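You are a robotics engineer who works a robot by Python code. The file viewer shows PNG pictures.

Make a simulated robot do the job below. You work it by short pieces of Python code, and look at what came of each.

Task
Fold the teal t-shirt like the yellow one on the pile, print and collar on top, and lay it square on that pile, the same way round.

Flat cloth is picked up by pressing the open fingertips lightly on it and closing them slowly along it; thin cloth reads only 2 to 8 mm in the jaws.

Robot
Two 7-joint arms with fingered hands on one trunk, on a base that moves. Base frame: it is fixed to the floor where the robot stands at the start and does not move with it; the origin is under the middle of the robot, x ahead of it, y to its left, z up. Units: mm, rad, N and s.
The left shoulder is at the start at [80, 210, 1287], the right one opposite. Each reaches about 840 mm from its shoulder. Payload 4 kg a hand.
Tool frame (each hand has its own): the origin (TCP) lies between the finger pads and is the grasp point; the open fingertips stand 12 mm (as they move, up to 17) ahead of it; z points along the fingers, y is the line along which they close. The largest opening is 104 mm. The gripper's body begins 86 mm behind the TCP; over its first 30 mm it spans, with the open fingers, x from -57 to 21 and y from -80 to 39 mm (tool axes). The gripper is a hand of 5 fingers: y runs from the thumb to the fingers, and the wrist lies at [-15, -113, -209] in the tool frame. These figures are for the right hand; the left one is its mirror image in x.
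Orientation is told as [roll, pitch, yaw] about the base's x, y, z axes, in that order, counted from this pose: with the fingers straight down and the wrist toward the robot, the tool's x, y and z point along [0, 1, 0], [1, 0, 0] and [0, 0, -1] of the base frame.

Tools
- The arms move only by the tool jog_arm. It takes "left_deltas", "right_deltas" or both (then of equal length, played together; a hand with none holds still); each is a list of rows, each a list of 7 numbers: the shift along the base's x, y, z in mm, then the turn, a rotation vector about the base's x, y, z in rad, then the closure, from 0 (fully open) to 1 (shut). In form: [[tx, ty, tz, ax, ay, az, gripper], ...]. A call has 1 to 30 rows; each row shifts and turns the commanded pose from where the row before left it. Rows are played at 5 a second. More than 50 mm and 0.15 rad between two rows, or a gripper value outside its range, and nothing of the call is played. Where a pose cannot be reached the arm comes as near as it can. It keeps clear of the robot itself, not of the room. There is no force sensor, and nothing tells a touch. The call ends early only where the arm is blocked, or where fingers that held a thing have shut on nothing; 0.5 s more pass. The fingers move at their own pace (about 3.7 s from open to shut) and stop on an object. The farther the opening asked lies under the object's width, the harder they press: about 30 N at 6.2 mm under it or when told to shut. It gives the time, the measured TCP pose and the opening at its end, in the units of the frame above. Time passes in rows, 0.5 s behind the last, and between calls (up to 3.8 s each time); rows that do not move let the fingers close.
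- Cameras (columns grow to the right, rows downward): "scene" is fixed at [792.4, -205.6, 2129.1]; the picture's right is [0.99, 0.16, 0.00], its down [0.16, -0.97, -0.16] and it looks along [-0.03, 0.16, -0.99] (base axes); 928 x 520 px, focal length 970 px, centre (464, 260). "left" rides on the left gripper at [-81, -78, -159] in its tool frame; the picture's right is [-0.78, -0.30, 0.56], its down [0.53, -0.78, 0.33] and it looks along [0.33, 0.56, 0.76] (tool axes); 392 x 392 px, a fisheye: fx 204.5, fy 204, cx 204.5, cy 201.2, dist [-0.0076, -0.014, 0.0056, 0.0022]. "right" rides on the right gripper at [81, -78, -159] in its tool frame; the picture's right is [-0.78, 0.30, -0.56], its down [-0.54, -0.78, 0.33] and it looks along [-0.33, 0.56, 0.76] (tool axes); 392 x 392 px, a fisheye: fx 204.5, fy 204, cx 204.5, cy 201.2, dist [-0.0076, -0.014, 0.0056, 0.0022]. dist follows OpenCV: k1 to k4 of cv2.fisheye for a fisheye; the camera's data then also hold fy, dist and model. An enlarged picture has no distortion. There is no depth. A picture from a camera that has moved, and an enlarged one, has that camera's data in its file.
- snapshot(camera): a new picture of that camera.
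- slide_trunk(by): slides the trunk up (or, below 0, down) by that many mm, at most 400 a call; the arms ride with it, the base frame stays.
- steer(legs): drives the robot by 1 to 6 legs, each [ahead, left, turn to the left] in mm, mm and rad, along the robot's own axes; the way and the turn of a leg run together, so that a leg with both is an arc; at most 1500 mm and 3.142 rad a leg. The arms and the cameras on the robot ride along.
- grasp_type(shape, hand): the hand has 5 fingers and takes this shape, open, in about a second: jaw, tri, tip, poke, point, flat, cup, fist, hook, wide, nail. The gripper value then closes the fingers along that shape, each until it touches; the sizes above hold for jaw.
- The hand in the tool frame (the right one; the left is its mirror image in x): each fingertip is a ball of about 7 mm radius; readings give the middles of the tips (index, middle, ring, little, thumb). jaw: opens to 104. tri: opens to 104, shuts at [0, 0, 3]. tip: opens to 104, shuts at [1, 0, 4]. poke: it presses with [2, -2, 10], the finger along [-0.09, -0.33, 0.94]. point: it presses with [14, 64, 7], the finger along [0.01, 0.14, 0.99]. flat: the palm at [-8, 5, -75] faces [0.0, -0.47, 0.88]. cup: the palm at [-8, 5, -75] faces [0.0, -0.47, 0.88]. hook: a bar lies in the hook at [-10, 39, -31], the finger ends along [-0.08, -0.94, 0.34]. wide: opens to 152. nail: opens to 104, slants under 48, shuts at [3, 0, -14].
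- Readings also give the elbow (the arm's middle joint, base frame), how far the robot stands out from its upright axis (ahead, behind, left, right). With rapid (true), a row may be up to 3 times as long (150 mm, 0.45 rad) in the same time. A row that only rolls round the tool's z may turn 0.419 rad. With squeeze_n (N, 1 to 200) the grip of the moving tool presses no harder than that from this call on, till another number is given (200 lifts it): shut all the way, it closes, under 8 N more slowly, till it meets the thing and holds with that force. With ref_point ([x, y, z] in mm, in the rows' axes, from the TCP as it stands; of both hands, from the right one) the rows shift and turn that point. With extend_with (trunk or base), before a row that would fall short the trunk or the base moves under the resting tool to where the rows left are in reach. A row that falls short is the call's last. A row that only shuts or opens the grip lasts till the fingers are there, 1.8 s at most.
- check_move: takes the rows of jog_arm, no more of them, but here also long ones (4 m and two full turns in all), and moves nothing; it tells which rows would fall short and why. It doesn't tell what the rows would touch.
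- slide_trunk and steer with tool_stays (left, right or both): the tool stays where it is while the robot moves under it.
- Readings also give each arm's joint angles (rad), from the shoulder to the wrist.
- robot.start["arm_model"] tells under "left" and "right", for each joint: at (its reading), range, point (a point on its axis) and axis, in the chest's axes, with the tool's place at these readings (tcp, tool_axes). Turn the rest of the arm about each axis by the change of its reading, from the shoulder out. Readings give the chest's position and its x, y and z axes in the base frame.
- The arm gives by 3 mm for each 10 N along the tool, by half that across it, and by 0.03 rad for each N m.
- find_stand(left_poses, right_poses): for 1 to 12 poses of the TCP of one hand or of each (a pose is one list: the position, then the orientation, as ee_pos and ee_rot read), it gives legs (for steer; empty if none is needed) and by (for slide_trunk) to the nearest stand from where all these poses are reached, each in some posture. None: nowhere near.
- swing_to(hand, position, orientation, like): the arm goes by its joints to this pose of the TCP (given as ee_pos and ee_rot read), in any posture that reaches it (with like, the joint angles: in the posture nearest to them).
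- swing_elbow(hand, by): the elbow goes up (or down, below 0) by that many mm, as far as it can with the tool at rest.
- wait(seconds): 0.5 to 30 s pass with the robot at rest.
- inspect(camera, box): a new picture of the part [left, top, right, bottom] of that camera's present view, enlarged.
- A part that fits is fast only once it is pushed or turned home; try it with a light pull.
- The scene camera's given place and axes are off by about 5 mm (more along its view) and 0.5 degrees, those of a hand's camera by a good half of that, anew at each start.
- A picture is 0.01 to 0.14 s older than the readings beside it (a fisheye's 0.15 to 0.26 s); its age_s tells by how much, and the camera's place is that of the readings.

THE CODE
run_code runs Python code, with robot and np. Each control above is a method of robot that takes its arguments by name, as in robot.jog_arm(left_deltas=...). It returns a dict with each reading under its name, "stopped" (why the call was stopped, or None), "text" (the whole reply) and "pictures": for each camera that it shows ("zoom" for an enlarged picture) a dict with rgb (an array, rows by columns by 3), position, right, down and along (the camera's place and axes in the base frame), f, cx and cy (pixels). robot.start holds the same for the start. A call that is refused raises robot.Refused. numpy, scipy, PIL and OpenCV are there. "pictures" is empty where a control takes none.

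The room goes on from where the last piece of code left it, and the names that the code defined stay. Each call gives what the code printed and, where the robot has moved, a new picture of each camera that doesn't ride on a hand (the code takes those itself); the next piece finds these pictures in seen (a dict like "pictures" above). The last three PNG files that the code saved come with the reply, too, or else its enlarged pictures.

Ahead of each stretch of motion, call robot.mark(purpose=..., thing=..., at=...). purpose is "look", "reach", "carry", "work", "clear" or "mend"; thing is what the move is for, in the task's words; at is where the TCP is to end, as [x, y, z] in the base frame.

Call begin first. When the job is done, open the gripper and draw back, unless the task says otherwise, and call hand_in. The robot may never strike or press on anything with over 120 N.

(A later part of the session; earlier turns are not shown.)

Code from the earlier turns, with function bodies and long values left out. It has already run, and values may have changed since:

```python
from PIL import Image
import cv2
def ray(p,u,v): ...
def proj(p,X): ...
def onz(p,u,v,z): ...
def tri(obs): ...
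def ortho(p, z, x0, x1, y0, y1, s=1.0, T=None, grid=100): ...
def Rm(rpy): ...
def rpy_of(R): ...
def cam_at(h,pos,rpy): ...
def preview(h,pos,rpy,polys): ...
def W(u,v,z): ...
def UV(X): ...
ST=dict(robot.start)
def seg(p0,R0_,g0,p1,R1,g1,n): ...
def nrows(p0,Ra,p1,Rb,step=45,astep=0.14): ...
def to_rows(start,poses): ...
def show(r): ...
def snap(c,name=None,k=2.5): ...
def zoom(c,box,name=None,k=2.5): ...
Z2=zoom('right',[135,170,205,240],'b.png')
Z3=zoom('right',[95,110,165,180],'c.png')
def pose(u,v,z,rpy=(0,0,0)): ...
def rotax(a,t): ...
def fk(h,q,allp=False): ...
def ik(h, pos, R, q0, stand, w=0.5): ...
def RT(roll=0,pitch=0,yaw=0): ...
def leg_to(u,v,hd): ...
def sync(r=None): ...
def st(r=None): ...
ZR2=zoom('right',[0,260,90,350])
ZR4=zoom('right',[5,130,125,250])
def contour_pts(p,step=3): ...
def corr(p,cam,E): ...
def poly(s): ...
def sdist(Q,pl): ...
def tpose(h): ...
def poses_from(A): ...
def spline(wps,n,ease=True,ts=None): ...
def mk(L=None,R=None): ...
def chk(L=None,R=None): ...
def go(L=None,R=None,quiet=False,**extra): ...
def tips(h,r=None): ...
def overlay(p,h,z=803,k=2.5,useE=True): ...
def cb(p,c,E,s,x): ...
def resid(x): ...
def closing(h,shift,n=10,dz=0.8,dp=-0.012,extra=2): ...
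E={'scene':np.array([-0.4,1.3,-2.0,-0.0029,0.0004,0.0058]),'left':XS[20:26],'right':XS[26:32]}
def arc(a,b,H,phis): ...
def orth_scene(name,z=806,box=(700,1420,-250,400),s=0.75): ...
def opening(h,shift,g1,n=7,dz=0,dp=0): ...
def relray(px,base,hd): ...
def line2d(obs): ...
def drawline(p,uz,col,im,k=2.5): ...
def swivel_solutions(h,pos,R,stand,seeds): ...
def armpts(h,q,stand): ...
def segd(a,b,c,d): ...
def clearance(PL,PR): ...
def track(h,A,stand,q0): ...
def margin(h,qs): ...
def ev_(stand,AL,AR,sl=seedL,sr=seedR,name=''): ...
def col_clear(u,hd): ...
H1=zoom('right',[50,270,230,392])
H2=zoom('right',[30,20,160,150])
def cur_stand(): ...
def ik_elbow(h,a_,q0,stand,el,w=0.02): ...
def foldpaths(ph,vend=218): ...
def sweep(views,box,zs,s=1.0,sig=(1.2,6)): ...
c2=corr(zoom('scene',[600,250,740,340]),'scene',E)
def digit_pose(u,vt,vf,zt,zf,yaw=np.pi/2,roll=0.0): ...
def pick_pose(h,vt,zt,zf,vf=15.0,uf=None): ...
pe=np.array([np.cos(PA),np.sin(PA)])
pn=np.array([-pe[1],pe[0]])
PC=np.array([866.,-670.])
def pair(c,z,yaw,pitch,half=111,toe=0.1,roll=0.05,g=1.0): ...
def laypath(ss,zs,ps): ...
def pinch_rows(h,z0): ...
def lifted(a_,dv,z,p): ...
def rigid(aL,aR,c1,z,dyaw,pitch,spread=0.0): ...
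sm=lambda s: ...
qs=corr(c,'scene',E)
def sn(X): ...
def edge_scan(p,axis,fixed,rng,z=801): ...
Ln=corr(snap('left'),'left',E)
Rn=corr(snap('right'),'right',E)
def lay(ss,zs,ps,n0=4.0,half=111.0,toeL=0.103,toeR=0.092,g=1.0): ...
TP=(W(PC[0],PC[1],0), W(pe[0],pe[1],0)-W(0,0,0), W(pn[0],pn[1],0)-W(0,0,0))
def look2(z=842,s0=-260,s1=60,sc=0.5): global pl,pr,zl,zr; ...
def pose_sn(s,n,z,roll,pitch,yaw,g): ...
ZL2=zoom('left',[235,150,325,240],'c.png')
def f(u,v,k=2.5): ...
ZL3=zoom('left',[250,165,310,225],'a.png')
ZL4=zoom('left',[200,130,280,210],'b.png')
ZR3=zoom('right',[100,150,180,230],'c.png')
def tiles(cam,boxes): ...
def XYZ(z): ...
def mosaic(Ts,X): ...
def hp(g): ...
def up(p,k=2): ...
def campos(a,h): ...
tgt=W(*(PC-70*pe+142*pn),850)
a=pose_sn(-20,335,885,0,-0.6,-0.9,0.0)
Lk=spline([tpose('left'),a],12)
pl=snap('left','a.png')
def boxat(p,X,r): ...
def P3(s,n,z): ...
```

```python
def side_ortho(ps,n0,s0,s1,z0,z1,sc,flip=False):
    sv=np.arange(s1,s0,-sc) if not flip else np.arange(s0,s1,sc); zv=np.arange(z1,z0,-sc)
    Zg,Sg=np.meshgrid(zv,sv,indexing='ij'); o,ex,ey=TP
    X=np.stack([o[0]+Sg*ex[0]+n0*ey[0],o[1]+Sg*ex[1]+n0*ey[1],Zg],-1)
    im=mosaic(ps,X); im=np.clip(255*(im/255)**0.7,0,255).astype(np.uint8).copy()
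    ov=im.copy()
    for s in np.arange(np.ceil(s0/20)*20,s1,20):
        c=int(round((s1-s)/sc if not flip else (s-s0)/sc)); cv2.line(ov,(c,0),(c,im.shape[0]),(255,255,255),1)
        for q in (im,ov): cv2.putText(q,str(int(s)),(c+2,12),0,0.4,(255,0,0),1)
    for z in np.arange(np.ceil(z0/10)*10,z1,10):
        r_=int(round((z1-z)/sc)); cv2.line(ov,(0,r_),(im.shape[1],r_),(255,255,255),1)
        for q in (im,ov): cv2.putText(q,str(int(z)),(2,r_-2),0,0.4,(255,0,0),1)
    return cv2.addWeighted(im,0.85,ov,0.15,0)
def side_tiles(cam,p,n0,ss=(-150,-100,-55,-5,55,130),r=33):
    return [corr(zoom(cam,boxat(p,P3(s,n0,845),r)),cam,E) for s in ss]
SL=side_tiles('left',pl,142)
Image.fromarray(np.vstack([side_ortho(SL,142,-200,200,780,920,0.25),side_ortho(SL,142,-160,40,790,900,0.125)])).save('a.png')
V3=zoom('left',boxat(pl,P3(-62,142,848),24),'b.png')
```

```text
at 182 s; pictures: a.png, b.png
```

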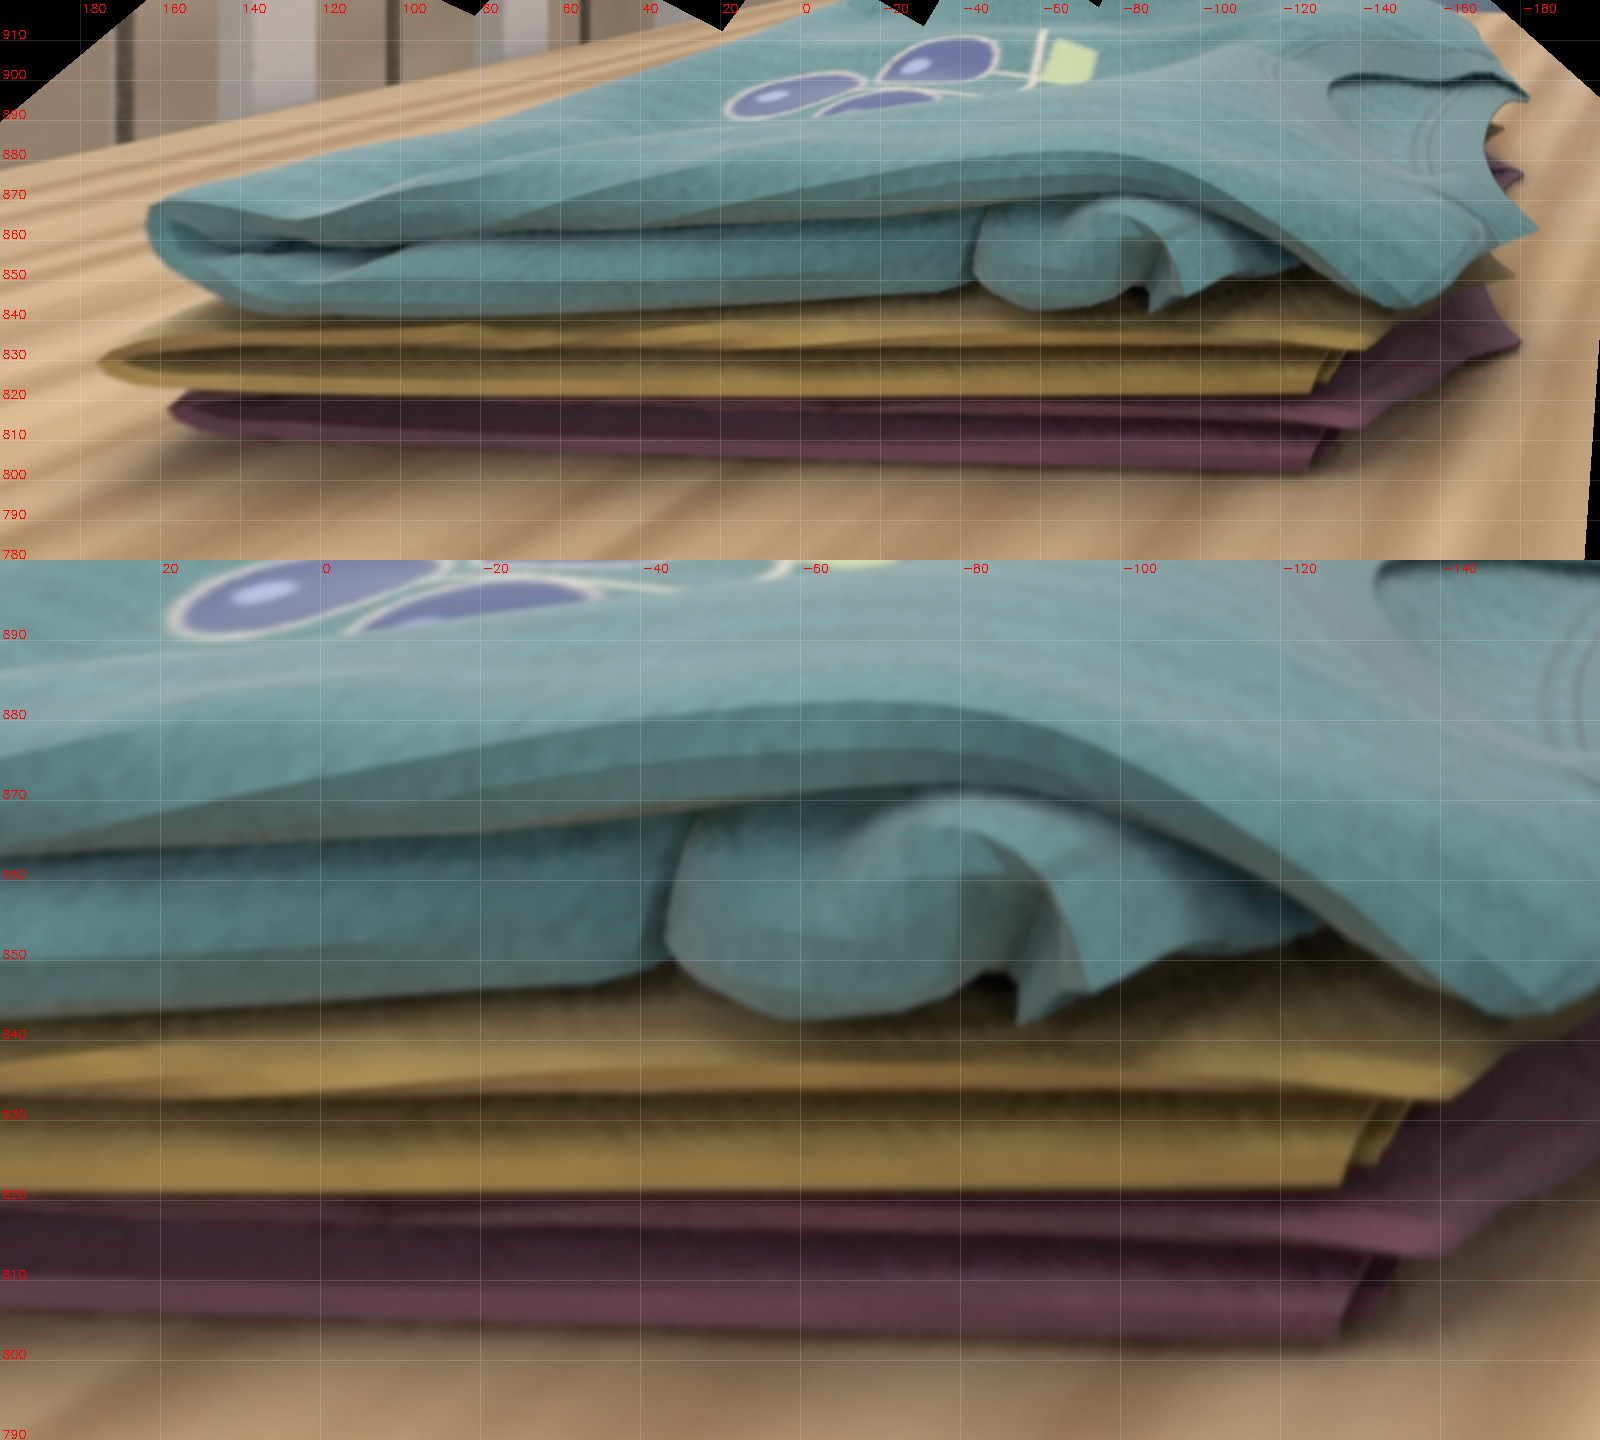

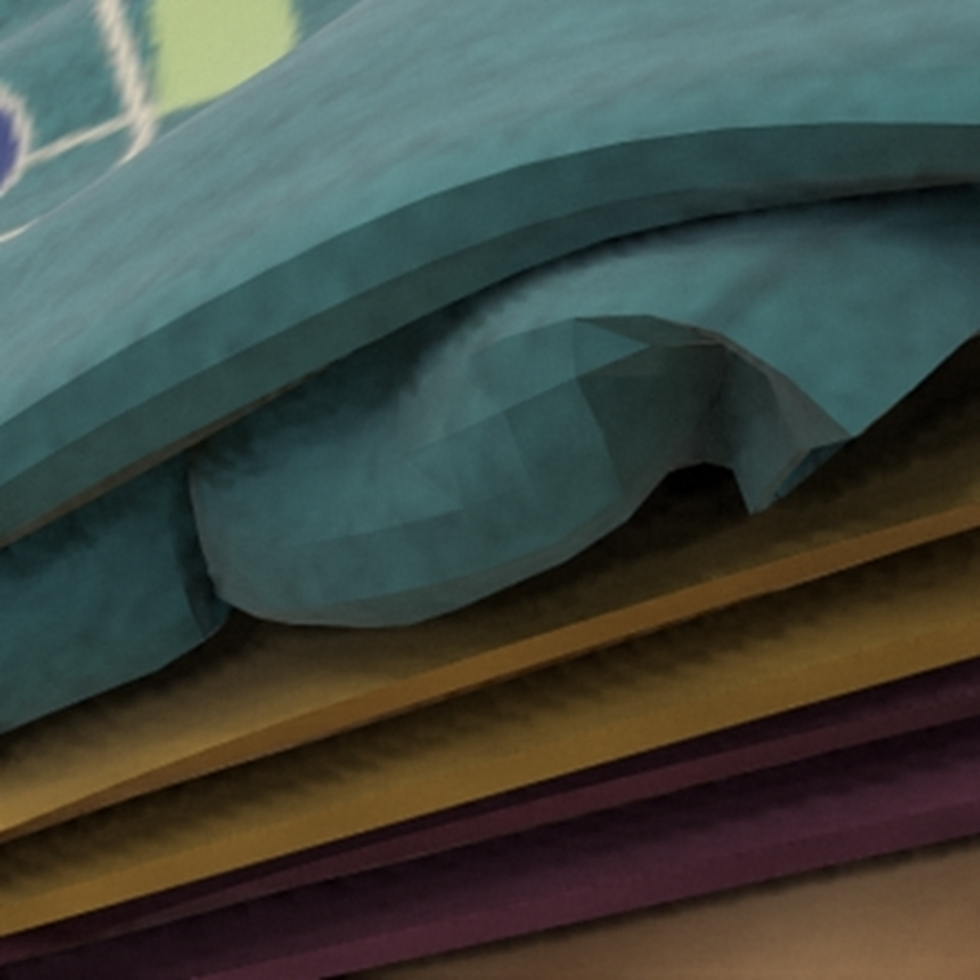

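```python
pressL=pose_sn(-112,104,790,0,-0.49,-0.35,0.0); pressR=pose_sn(-112,-98,790,0,-0.49,0.35,0.0)
robot.mark(purpose="mend",thing="pat the ridge in the teal t-shirt flat",at=[float(x) for x in W(*pressL[:3])])
r=robot.grasp_type(shape='flat',hand='left'); ST.update(r)
r=robot.grasp_type(shape='flat',hand='right'); ST.update(r); st(r)
Rp=RT(0,-0.49,0)
for h in ('left','right'):
    t=np.array(tips(h)); print(h,np.c_[UV((Rp@t.T).T),(Rp@t.T).T[:,2]].round(0).tolist())
pl=snap('left','a.png'); pr=snap('right','b.png')
V4=zoom('left',[240,0,340,100],'c.png')
```

```text
stopped None clock 183.6
left uvz [ 780.8 -343.4] 884.4 rpy [-0.005 -0.6   -0.697] gap 0.0 elbow [ 555. -459.] 1120.0 q [0.522, 0.532, 0.843, 0.66, 0.644, -1.747, -2.173]
    tips [[-11.3, 93.3, -21.3], [11.0, 105.2, -18.5], [33.7, 97.3, -23.9], [55.1, 76.6, -37.0], [-41.3, 57.0, -46.7]]
right uvz [ 769.7 -947.5] 1050.7 rpy [ 0.056 -0.051  0.595] gap 0.0 elbow [ 457. -916.] 1095.0 q [0.693, -0.197, 0.021, 2.255, 0.648, -1.707, -0.88]
    tips [[11.3, 93.3, -20.2], [-11.0, 101.8, -14.9], [-31.8, 96.3, -21.8], [-53.0, 71.7, -31.0], [46.0, 53.3, -45.5]]
base uv [ 404.2 -762.3] hd 0.205 chest z 1385.3 out [530.0, 270.0, 560.0, 380.0]
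left [[-28.0, 735.0, -1097.0], [-21.0, 760.0, -1098.0], [-2.0, 771.0, -1088.0], [26.0, 772.0, -1072.0], [-14.0, 684.0, -1090.0]]
right [[-402.0, 659.0, -1434.0], [-419.0, 676.0, -1436.0], [-436.0, 679.0, -1451.0], [-459.0, 665.0, -1471.0], [-377.0, 608.0, -1449.0]]
at 184 s; pictures: scene, a.png, b.png, c.png
```

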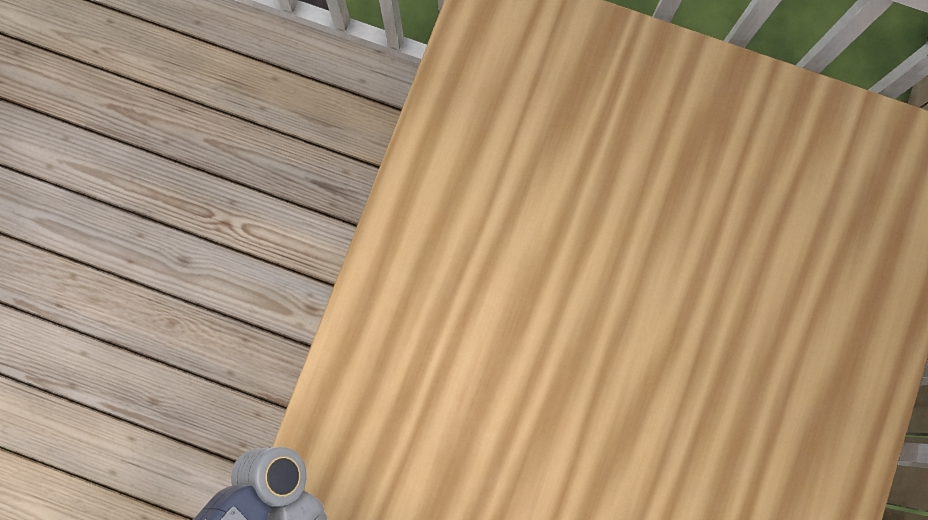

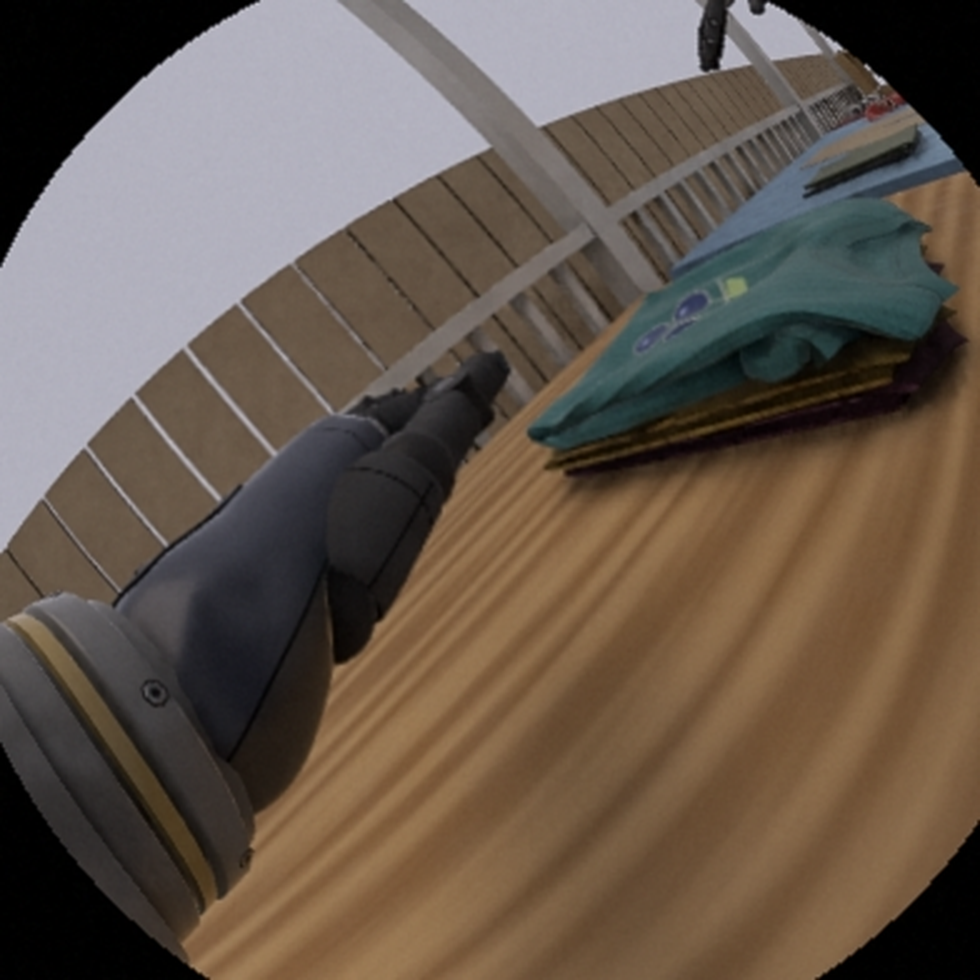

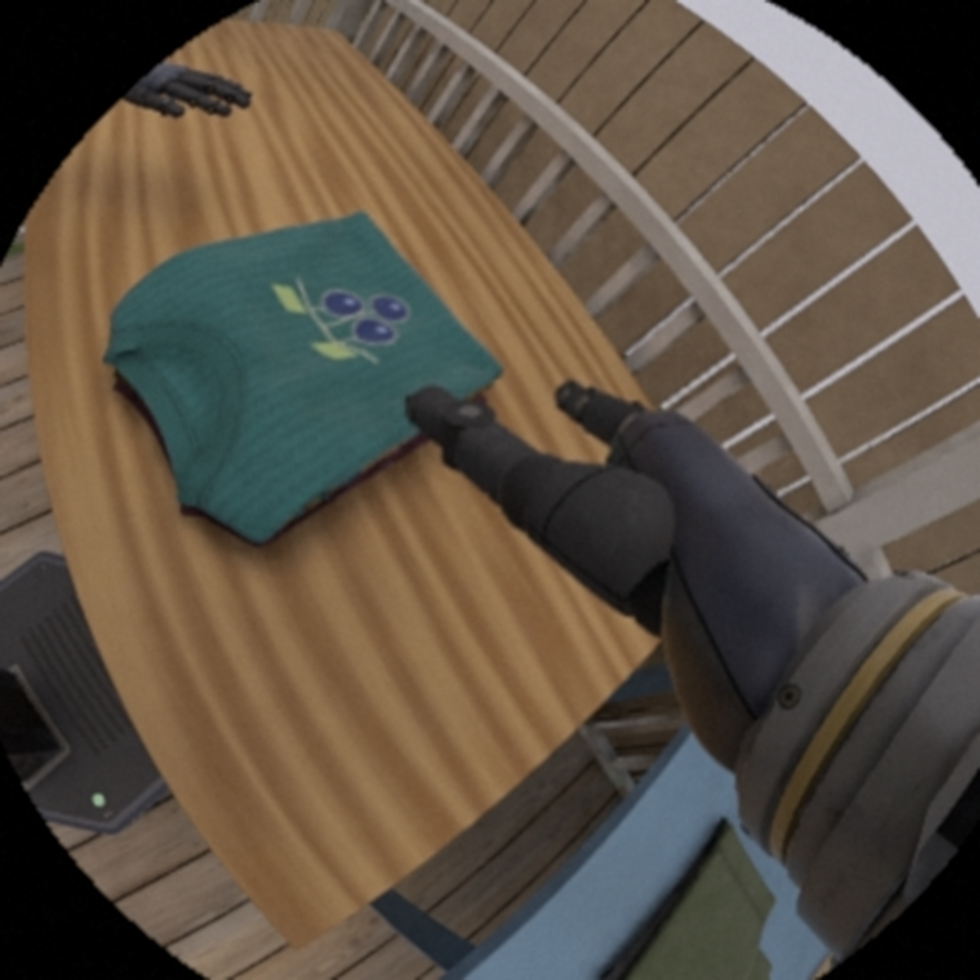

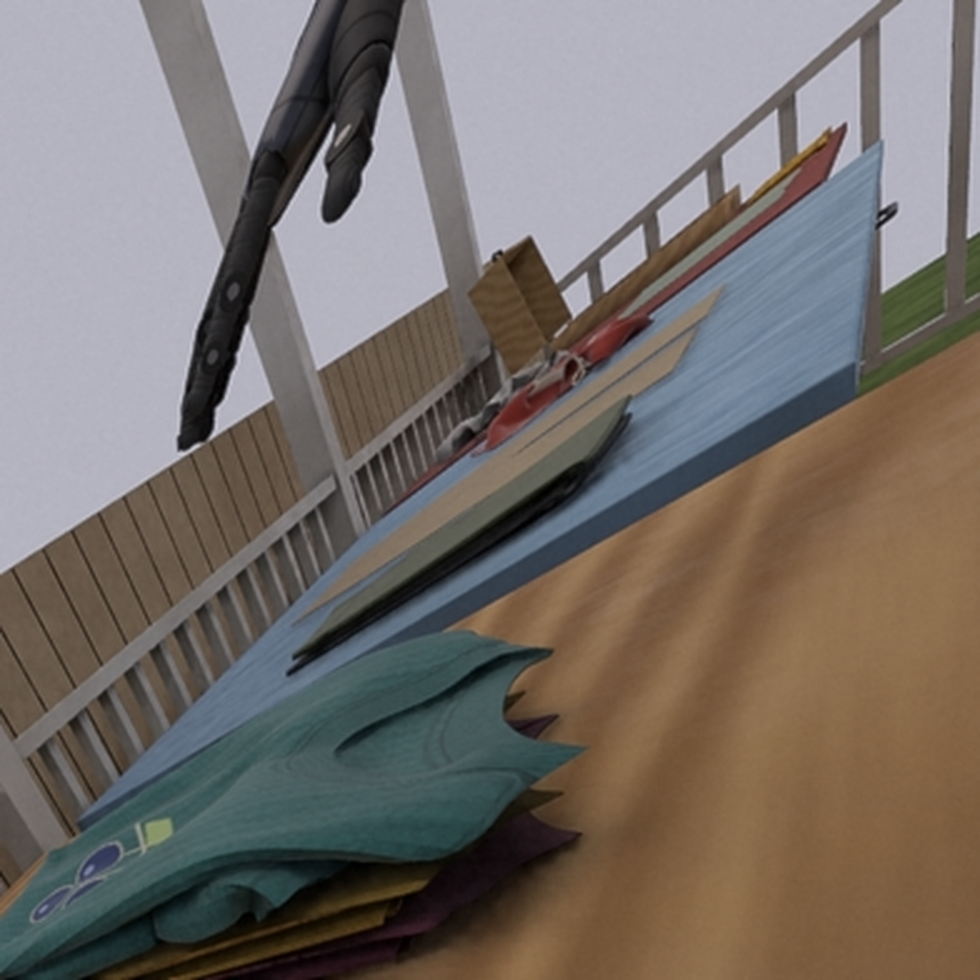

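```python
zL,zR=808,811
La=spline([tpose('left'),pose_sn(-80,190,878,0,-0.48,-0.55,0),pose_sn(-105,106,850,0,-0.40,-0.35,0),pose_sn(-105,104,zL+22,0,-0.40,-0.35,0)],14,ease=True)
Ra=spline([tpose('right'),pose_sn(-120,-150,930,0.02,-0.28,0.37,0),pose_sn(-105,-100,858,0,-0.40,0.35,0),pose_sn(-105,-98,zR+22,0,-0.40,0.35,0)],14,ease=True)
Lb=np.array([pose_sn(-105,104,zL+d,0,-0.40,-0.35,0) for d in (16,11,6,3,0)]); Rb=np.array([pose_sn(-105,-98,zR+d,0,-0.40,0.35,0) for d in (16,11,6,3,0)])
L=np.vstack([La,Lb]); R=np.vstack([Ra,Rb])
print(np.c_[[sn(W(*a[:3]))[1] for a in L],L[:,2],[sn(W(*a[:3]))[1] for a in R],R[:,2]].round(0).tolist())
r=chk(L,R)
```

```text
[[325.0, 885.0, -247.0, 1042.0], [312.0, 885.0, -236.0, 1032.0], [296.0, 884.0, -224.0, 1019.0], [277.0, 884.0, -211.0, 1004.0], [257.0, 883.0, -196.0, 987.0], [235.0, 882.0, -181.0, 969.0], [213.0, 880.0, -166.0, 950.0], [191.0, 878.0, -151.0, 931.0], [167.0, 875.0, -135.0, 913.0], [142.0, 870.0, -120.0, 896.0], [122.0, 864.0, -108.0, 879.0], [109.0, 856.0, -101.0, 863.0], [105.0, 846.0, -99.0, 847.0], [104.0, 830.0, -98.0, 833.0], [104.0, 824.0, -98.0, 827.0], [104.0, 819.0, -98.0, 822.0], [104.0, 814.0, -98.0, 817.0], [104.0, 811.0, -98.0, 814.0], [104.0, 808.0, -98.0, 811.0]]
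left_deltas 19 max step 26.7 0.068
right_deltas 19 max step 24.5 0.042
every row is in reach
left fingertips at the last pose, as now bent (base frame): [[689.0, -752.0, 863.0], [709.0, -736.0, 866.0], [706.0, -712.0, 867.0], [691.0, -683.0, 871.0], [639.0, -766.0, 873.0]]
right fingertips at the last pose, as now bent (base frame): [[691.0, -882.0, 866.0], [708.0, -899.0, 865.0], [708.0, -921.0, 869.0], [692.0, -951.0, 868.0], [635.0, -865.0, 874.0]]
at 184 s; pictures: scene
```

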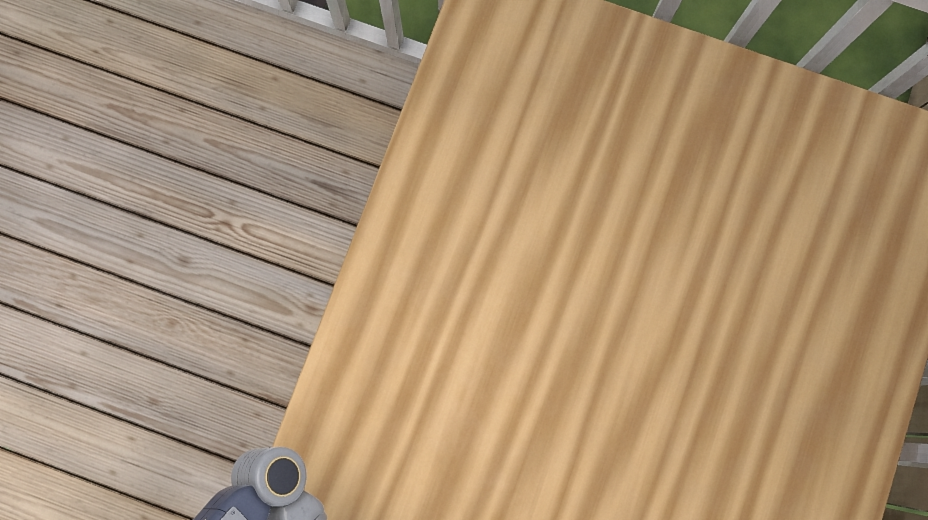

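```python
robot.mark(purpose="mend",thing="pat the ridge in the teal t-shirt flat",at=[float(x) for x in W(*L[-1,:3])])
r=go(L,R)
pl=snap('left','a.png'); pr=snap('right','b.png')
```

```text
stopped None clock 189.5
left uvz [ 743.  -588.1] 808.0 rpy [-0.004 -0.403 -0.147] gap 0.0 elbow [ 309. -579.] 1117.0 q [0.094, -0.407, -0.14, 1.34, 1.873, -0.258, -2.091]
    tips [[-11.8, 97.0, -23.1], [11.0, 105.2, -18.5], [33.7, 97.9, -23.2], [54.6, 75.6, -35.6], [-41.3, 57.0, -46.7]]
right uvz [ 782.7 -786.7] 811.4 rpy [ 0.003 -0.398  0.548] gap 0.0 elbow [  445. -1070.] 1120.0 q [-0.798, -0.428, 0.215, 1.361, 1.173, 0.188, -0.956]
    tips [[10.9, 92.8, -20.9], [-11.4, 106.2, -19.2], [-33.2, 97.8, -24.6], [-53.8, 72.6, -31.9], [41.1, 55.4, -47.2]]
base uv [ 404.2 -762.3] hd 0.205 chest z 1384.9 out [470.0, 270.0, 280.0, 380.0]
left meas-cmd [0.4 0.7] 0.0
right meas-cmd [0.2 0.1] 0.4
at 189 s; pictures: scene, a.png, b.png
```

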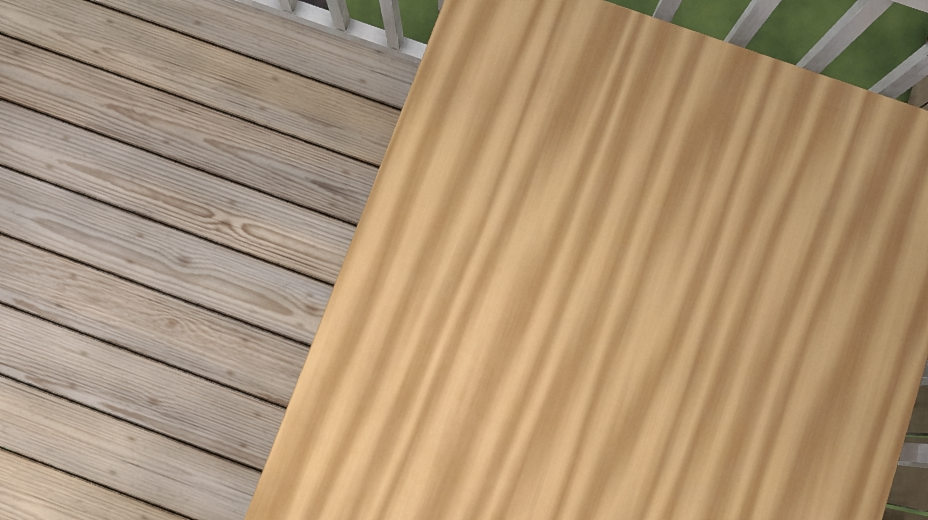

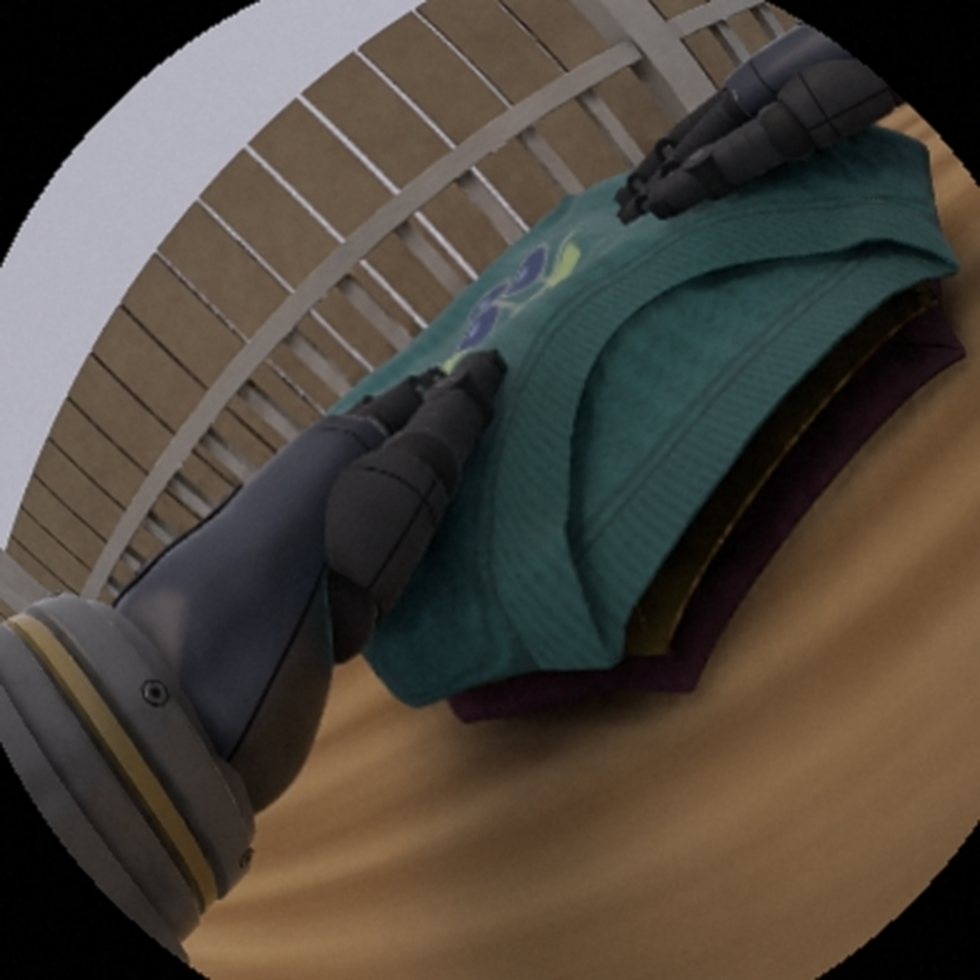

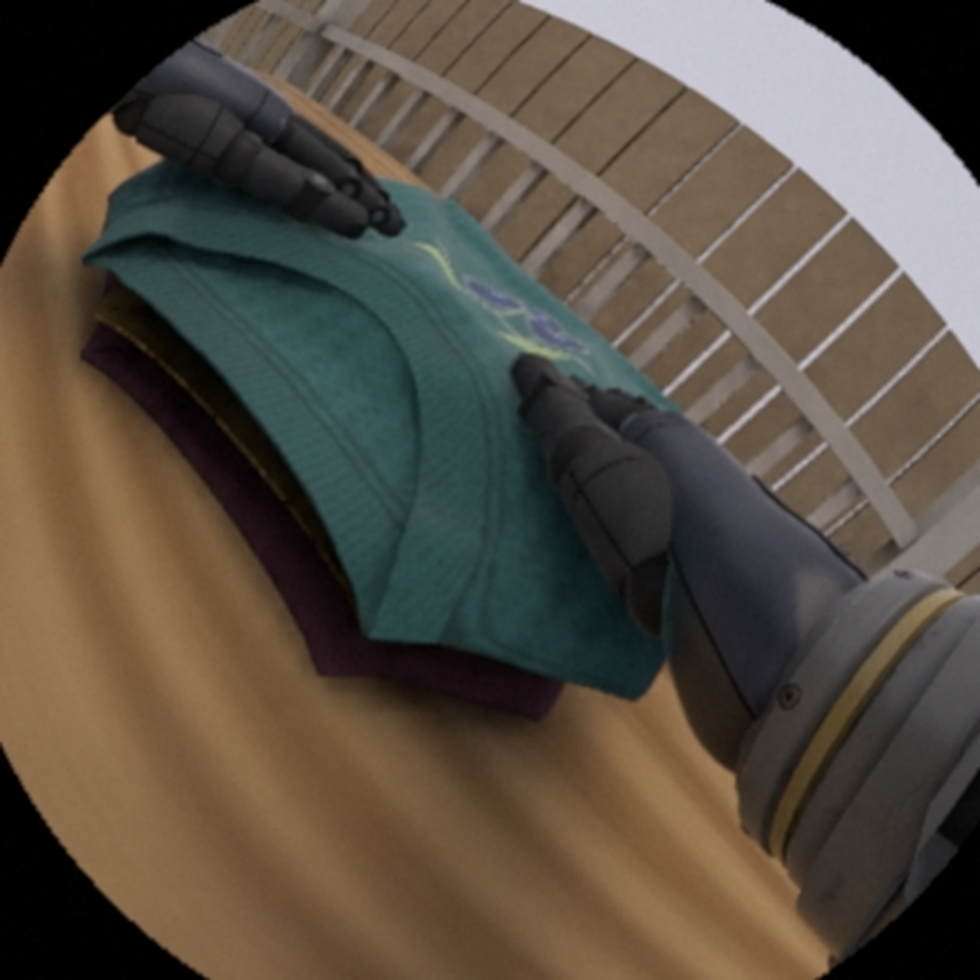

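```python
Lb=np.array([pose_sn(-105,104,zL+d,0,-0.40,-0.35,0) for d in (-3,-6,-8)]); Rb=np.array([pose_sn(-105,-98,zR+d,0,-0.40,0.35,0) for d in (-3,-6,-9)])
r=go(Lb,Rb)
pl=snap('left','a.png'); pr=snap('right','b.png')
```

```text
stopped None clock 190.6
left uvz [ 743.1 -587.8] 800.8 rpy [-0.002 -0.408 -0.149] gap 0.0 elbow [ 314. -585.] 1116.0 q [0.154, -0.396, -0.164, 1.3, 1.915, -0.293, -2.164]
    tips [[-11.3, 95.2, -23.1], [9.9, 106.3, -19.4], [33.0, 97.4, -25.4], [54.6, 75.6, -35.6], [-41.3, 57.0, -46.7]]
right uvz [ 783.1 -786.4] 803.2 rpy [ 0.003 -0.402  0.547] gap 0.0 elbow [  454. -1073.] 1119.0 q [-0.866, -0.417, 0.243, 1.318, 1.138, 0.227, -0.888]
    tips [[12.2, 95.1, -23.7], [-11.4, 106.2, -19.2], [-33.2, 97.8, -24.6], [-53.7, 73.6, -33.4], [40.5, 55.7, -46.8]]
base uv [ 404.2 -762.3] hd 0.205 chest z 1384.9 out [470.0, 270.0, 280.0, 390.0]
left meas-cmd [0.6 1. ] 0.8
right meas-cmd [0.7 0.4] 1.2
at 192 s; pictures: scene, a.png, b.png
```

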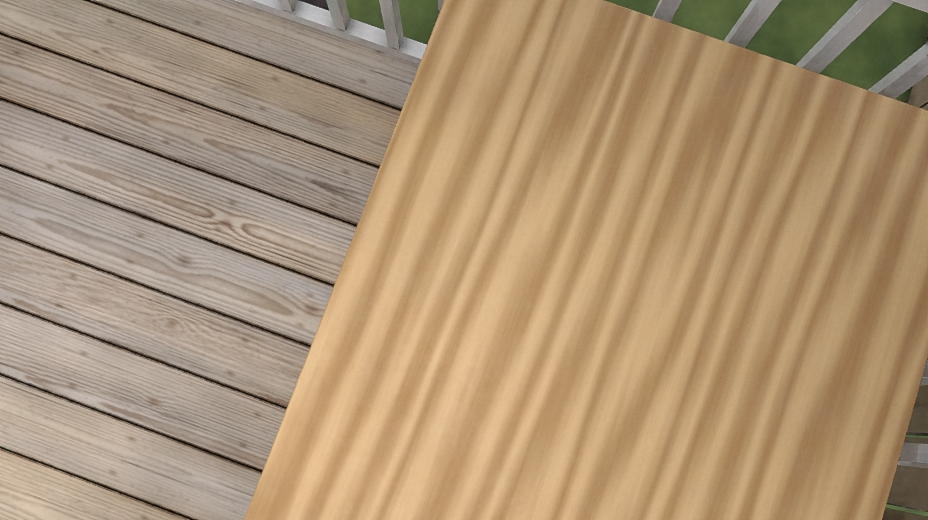

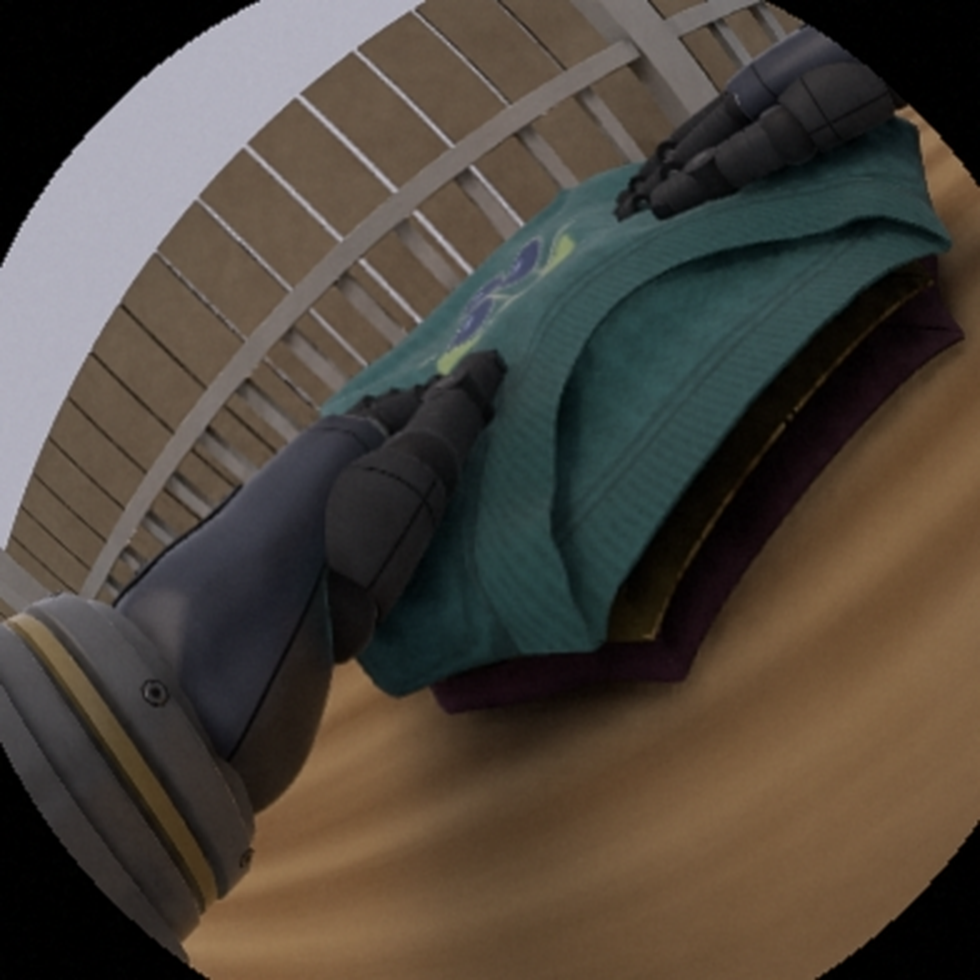

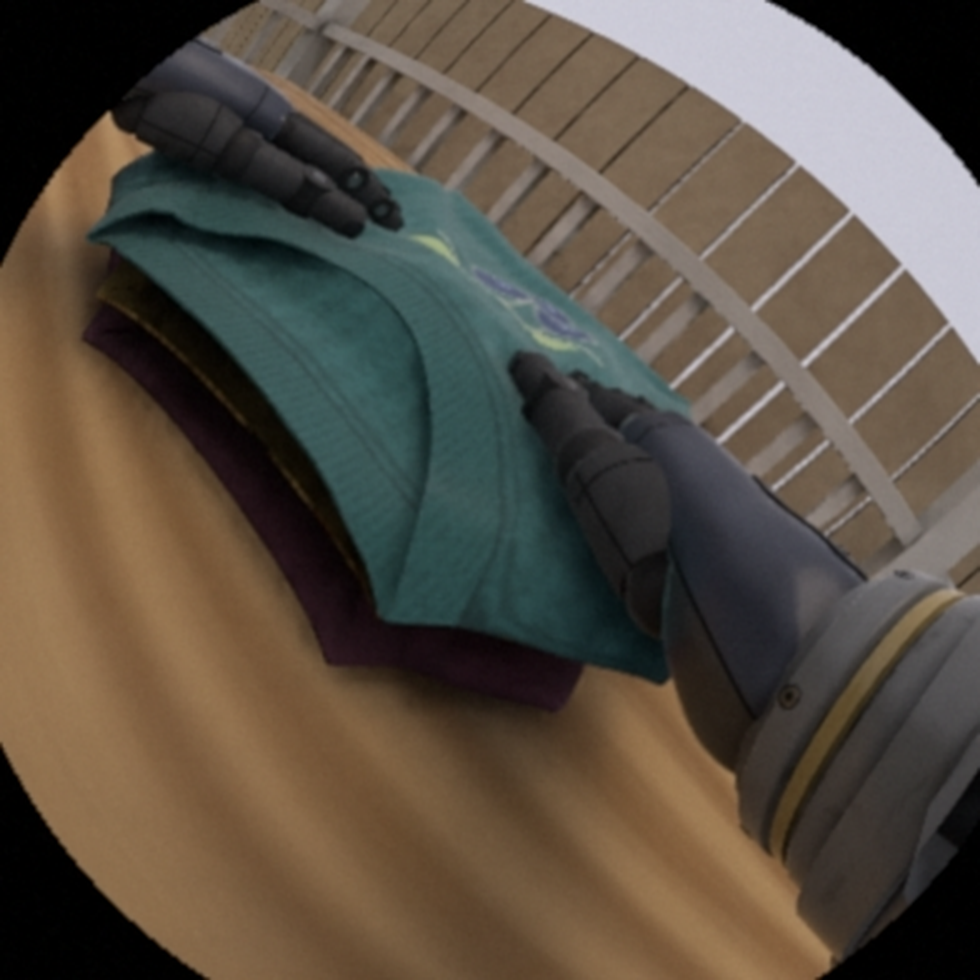

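```python
Lb=np.array([pose_sn(-105,104,zL+d,0,-0.40,-0.35,0) for d in (-10,-12,-12,-12)]); Rb=np.array([pose_sn(-105,-98,zR+d,0,-0.40,0.35,0) for d in (-11,-13,-13,-13)])
La=spline([Lb[-1],pose_sn(-105,104,845,0,-0.40,-0.35,0),pose_sn(-120,160,940,-0.02,-0.28,-0.37,0),pose_sn(-150,262,1030,-0.05,-0.1,-0.4,0.0)],14)
Ra=spline([Rb[-1],pose_sn(-105,-98,847,0,-0.40,0.35,0),pose_sn(-120,-152,940,0.02,-0.28,0.37,0),pose_sn(-150,-254,1030,0.05,-0.1,0.4,0.0)],14)
r=chk(np.vstack([Lb,La]),np.vstack([Rb,Ra]))
if 'every row is in reach' in r['text']:
    r=go(Lb,Rb)
    robot.mark(purpose="clear",thing="hands clear of the pile",at=[float(x) for x in W(*La[-1,:3])])
    r=go(La,Ra)
    pl=snap('left'); pr=snap('right')
    ZL=zoom('left',boxat(pl,P3(-10,0,850),90),'a.png'); ZR=zoom('right',boxat(pr,P3(-10,0,850),90),'b.png')
    ZL2=zoom('left',boxat(pl,P3(-70,142,850),45),'c.png')
```

```text
left_deltas 18 max step 27.7 0.038
right_deltas 18 max step 27.4 0.039
every row is in reach
left fingertips at the last pose, as now bent (base frame): [[655.0, -604.0, 1065.0], [673.0, -588.0, 1060.0], [673.0, -563.0, 1062.0], [661.0, -533.0, 1071.0], [607.0, -614.0, 1084.0]]
right fingertips at the last pose, as now bent (base frame): [[660.0, -1029.0, 1065.0], [679.0, -1046.0, 1059.0], [680.0, -1069.0, 1062.0], [667.0, -1099.0, 1070.0], [611.0, -1021.0, 1085.0]]
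stopped None clock 198.1
left uvz [ 743.2 -588.2] 798.2 rpy [ 0.    -0.412 -0.149] gap 0.0 elbow [ 316. -588.] 1115.0 q [0.178, -0.393, -0.176, 1.286, 1.934, -0.305, -2.196]
    tips [[-11.9, 96.3, -24.0], [11.0, 107.1, -20.3], [31.7, 98.2, -23.9], [54.6, 75.6, -35.6], [-40.3, 56.6, -47.1]]
right uvz [ 782.8 -786.1] 798.9 rpy [ 0.003 -0.402  0.547] gap 0.0 elbow [  458. -1073.] 1118.0 q [-0.894, -0.412, 0.253, 1.297, 1.122, 0.243, -0.859]
    tips [[12.2, 96.1, -25.1], [-11.7, 106.3, -19.9], [-33.2, 97.8, -24.6], [-55.3, 73.4, -34.0], [41.1, 55.8, -47.2]]
base uv [ 404.2 -762.3] hd 0.205 chest z 1384.9 out [470.0, 270.0, 280.0, 390.0]
left meas-cmd [0.7 0.6] 2.2
right meas-cmd [0.3 0.7] 0.9
stopped None clock 201.9
left uvz [ 668.1 -441.6] 1029.6 rpy [-0.054 -0.101 -0.201] gap 0.0 elbow [ 350. -587.] 1103.0 q [0.162, -0.283, 0.517, 2.176, 0.792, -1.522, -0.895]
    tips [[-12.4, 97.0, -24.3], [9.4, 105.8, -19.8], [33.3, 98.2, -23.8], [54.4, 72.7, -33.3], [-40.7, 56.5, -46.5]]
right uvz [ 770.2 -947.5] 1030.5 rpy [ 0.058 -0.103  0.595] gap 0.0 elbow [ 419. -938.] 1105.0 q [0.271, -0.302, 0.403, 2.201, 0.768, -1.513, -0.888]
    tips [[11.7, 98.5, -25.1], [-11.7, 106.3, -19.9], [-32.7, 97.1, -22.9], [-54.3, 75.0, -35.7], [40.3, 56.4, -46.9]]
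base uv [ 404.2 -762.3] hd 0.205 chest z 1385.9 out [440.0, 270.0, 400.0, 390.0]
left meas-cmd [0.9 1.2] -0.4
right meas-cmd [1.  1.2] 0.5
at 202 s; pictures: scene, a.png, b.png, c.png
```

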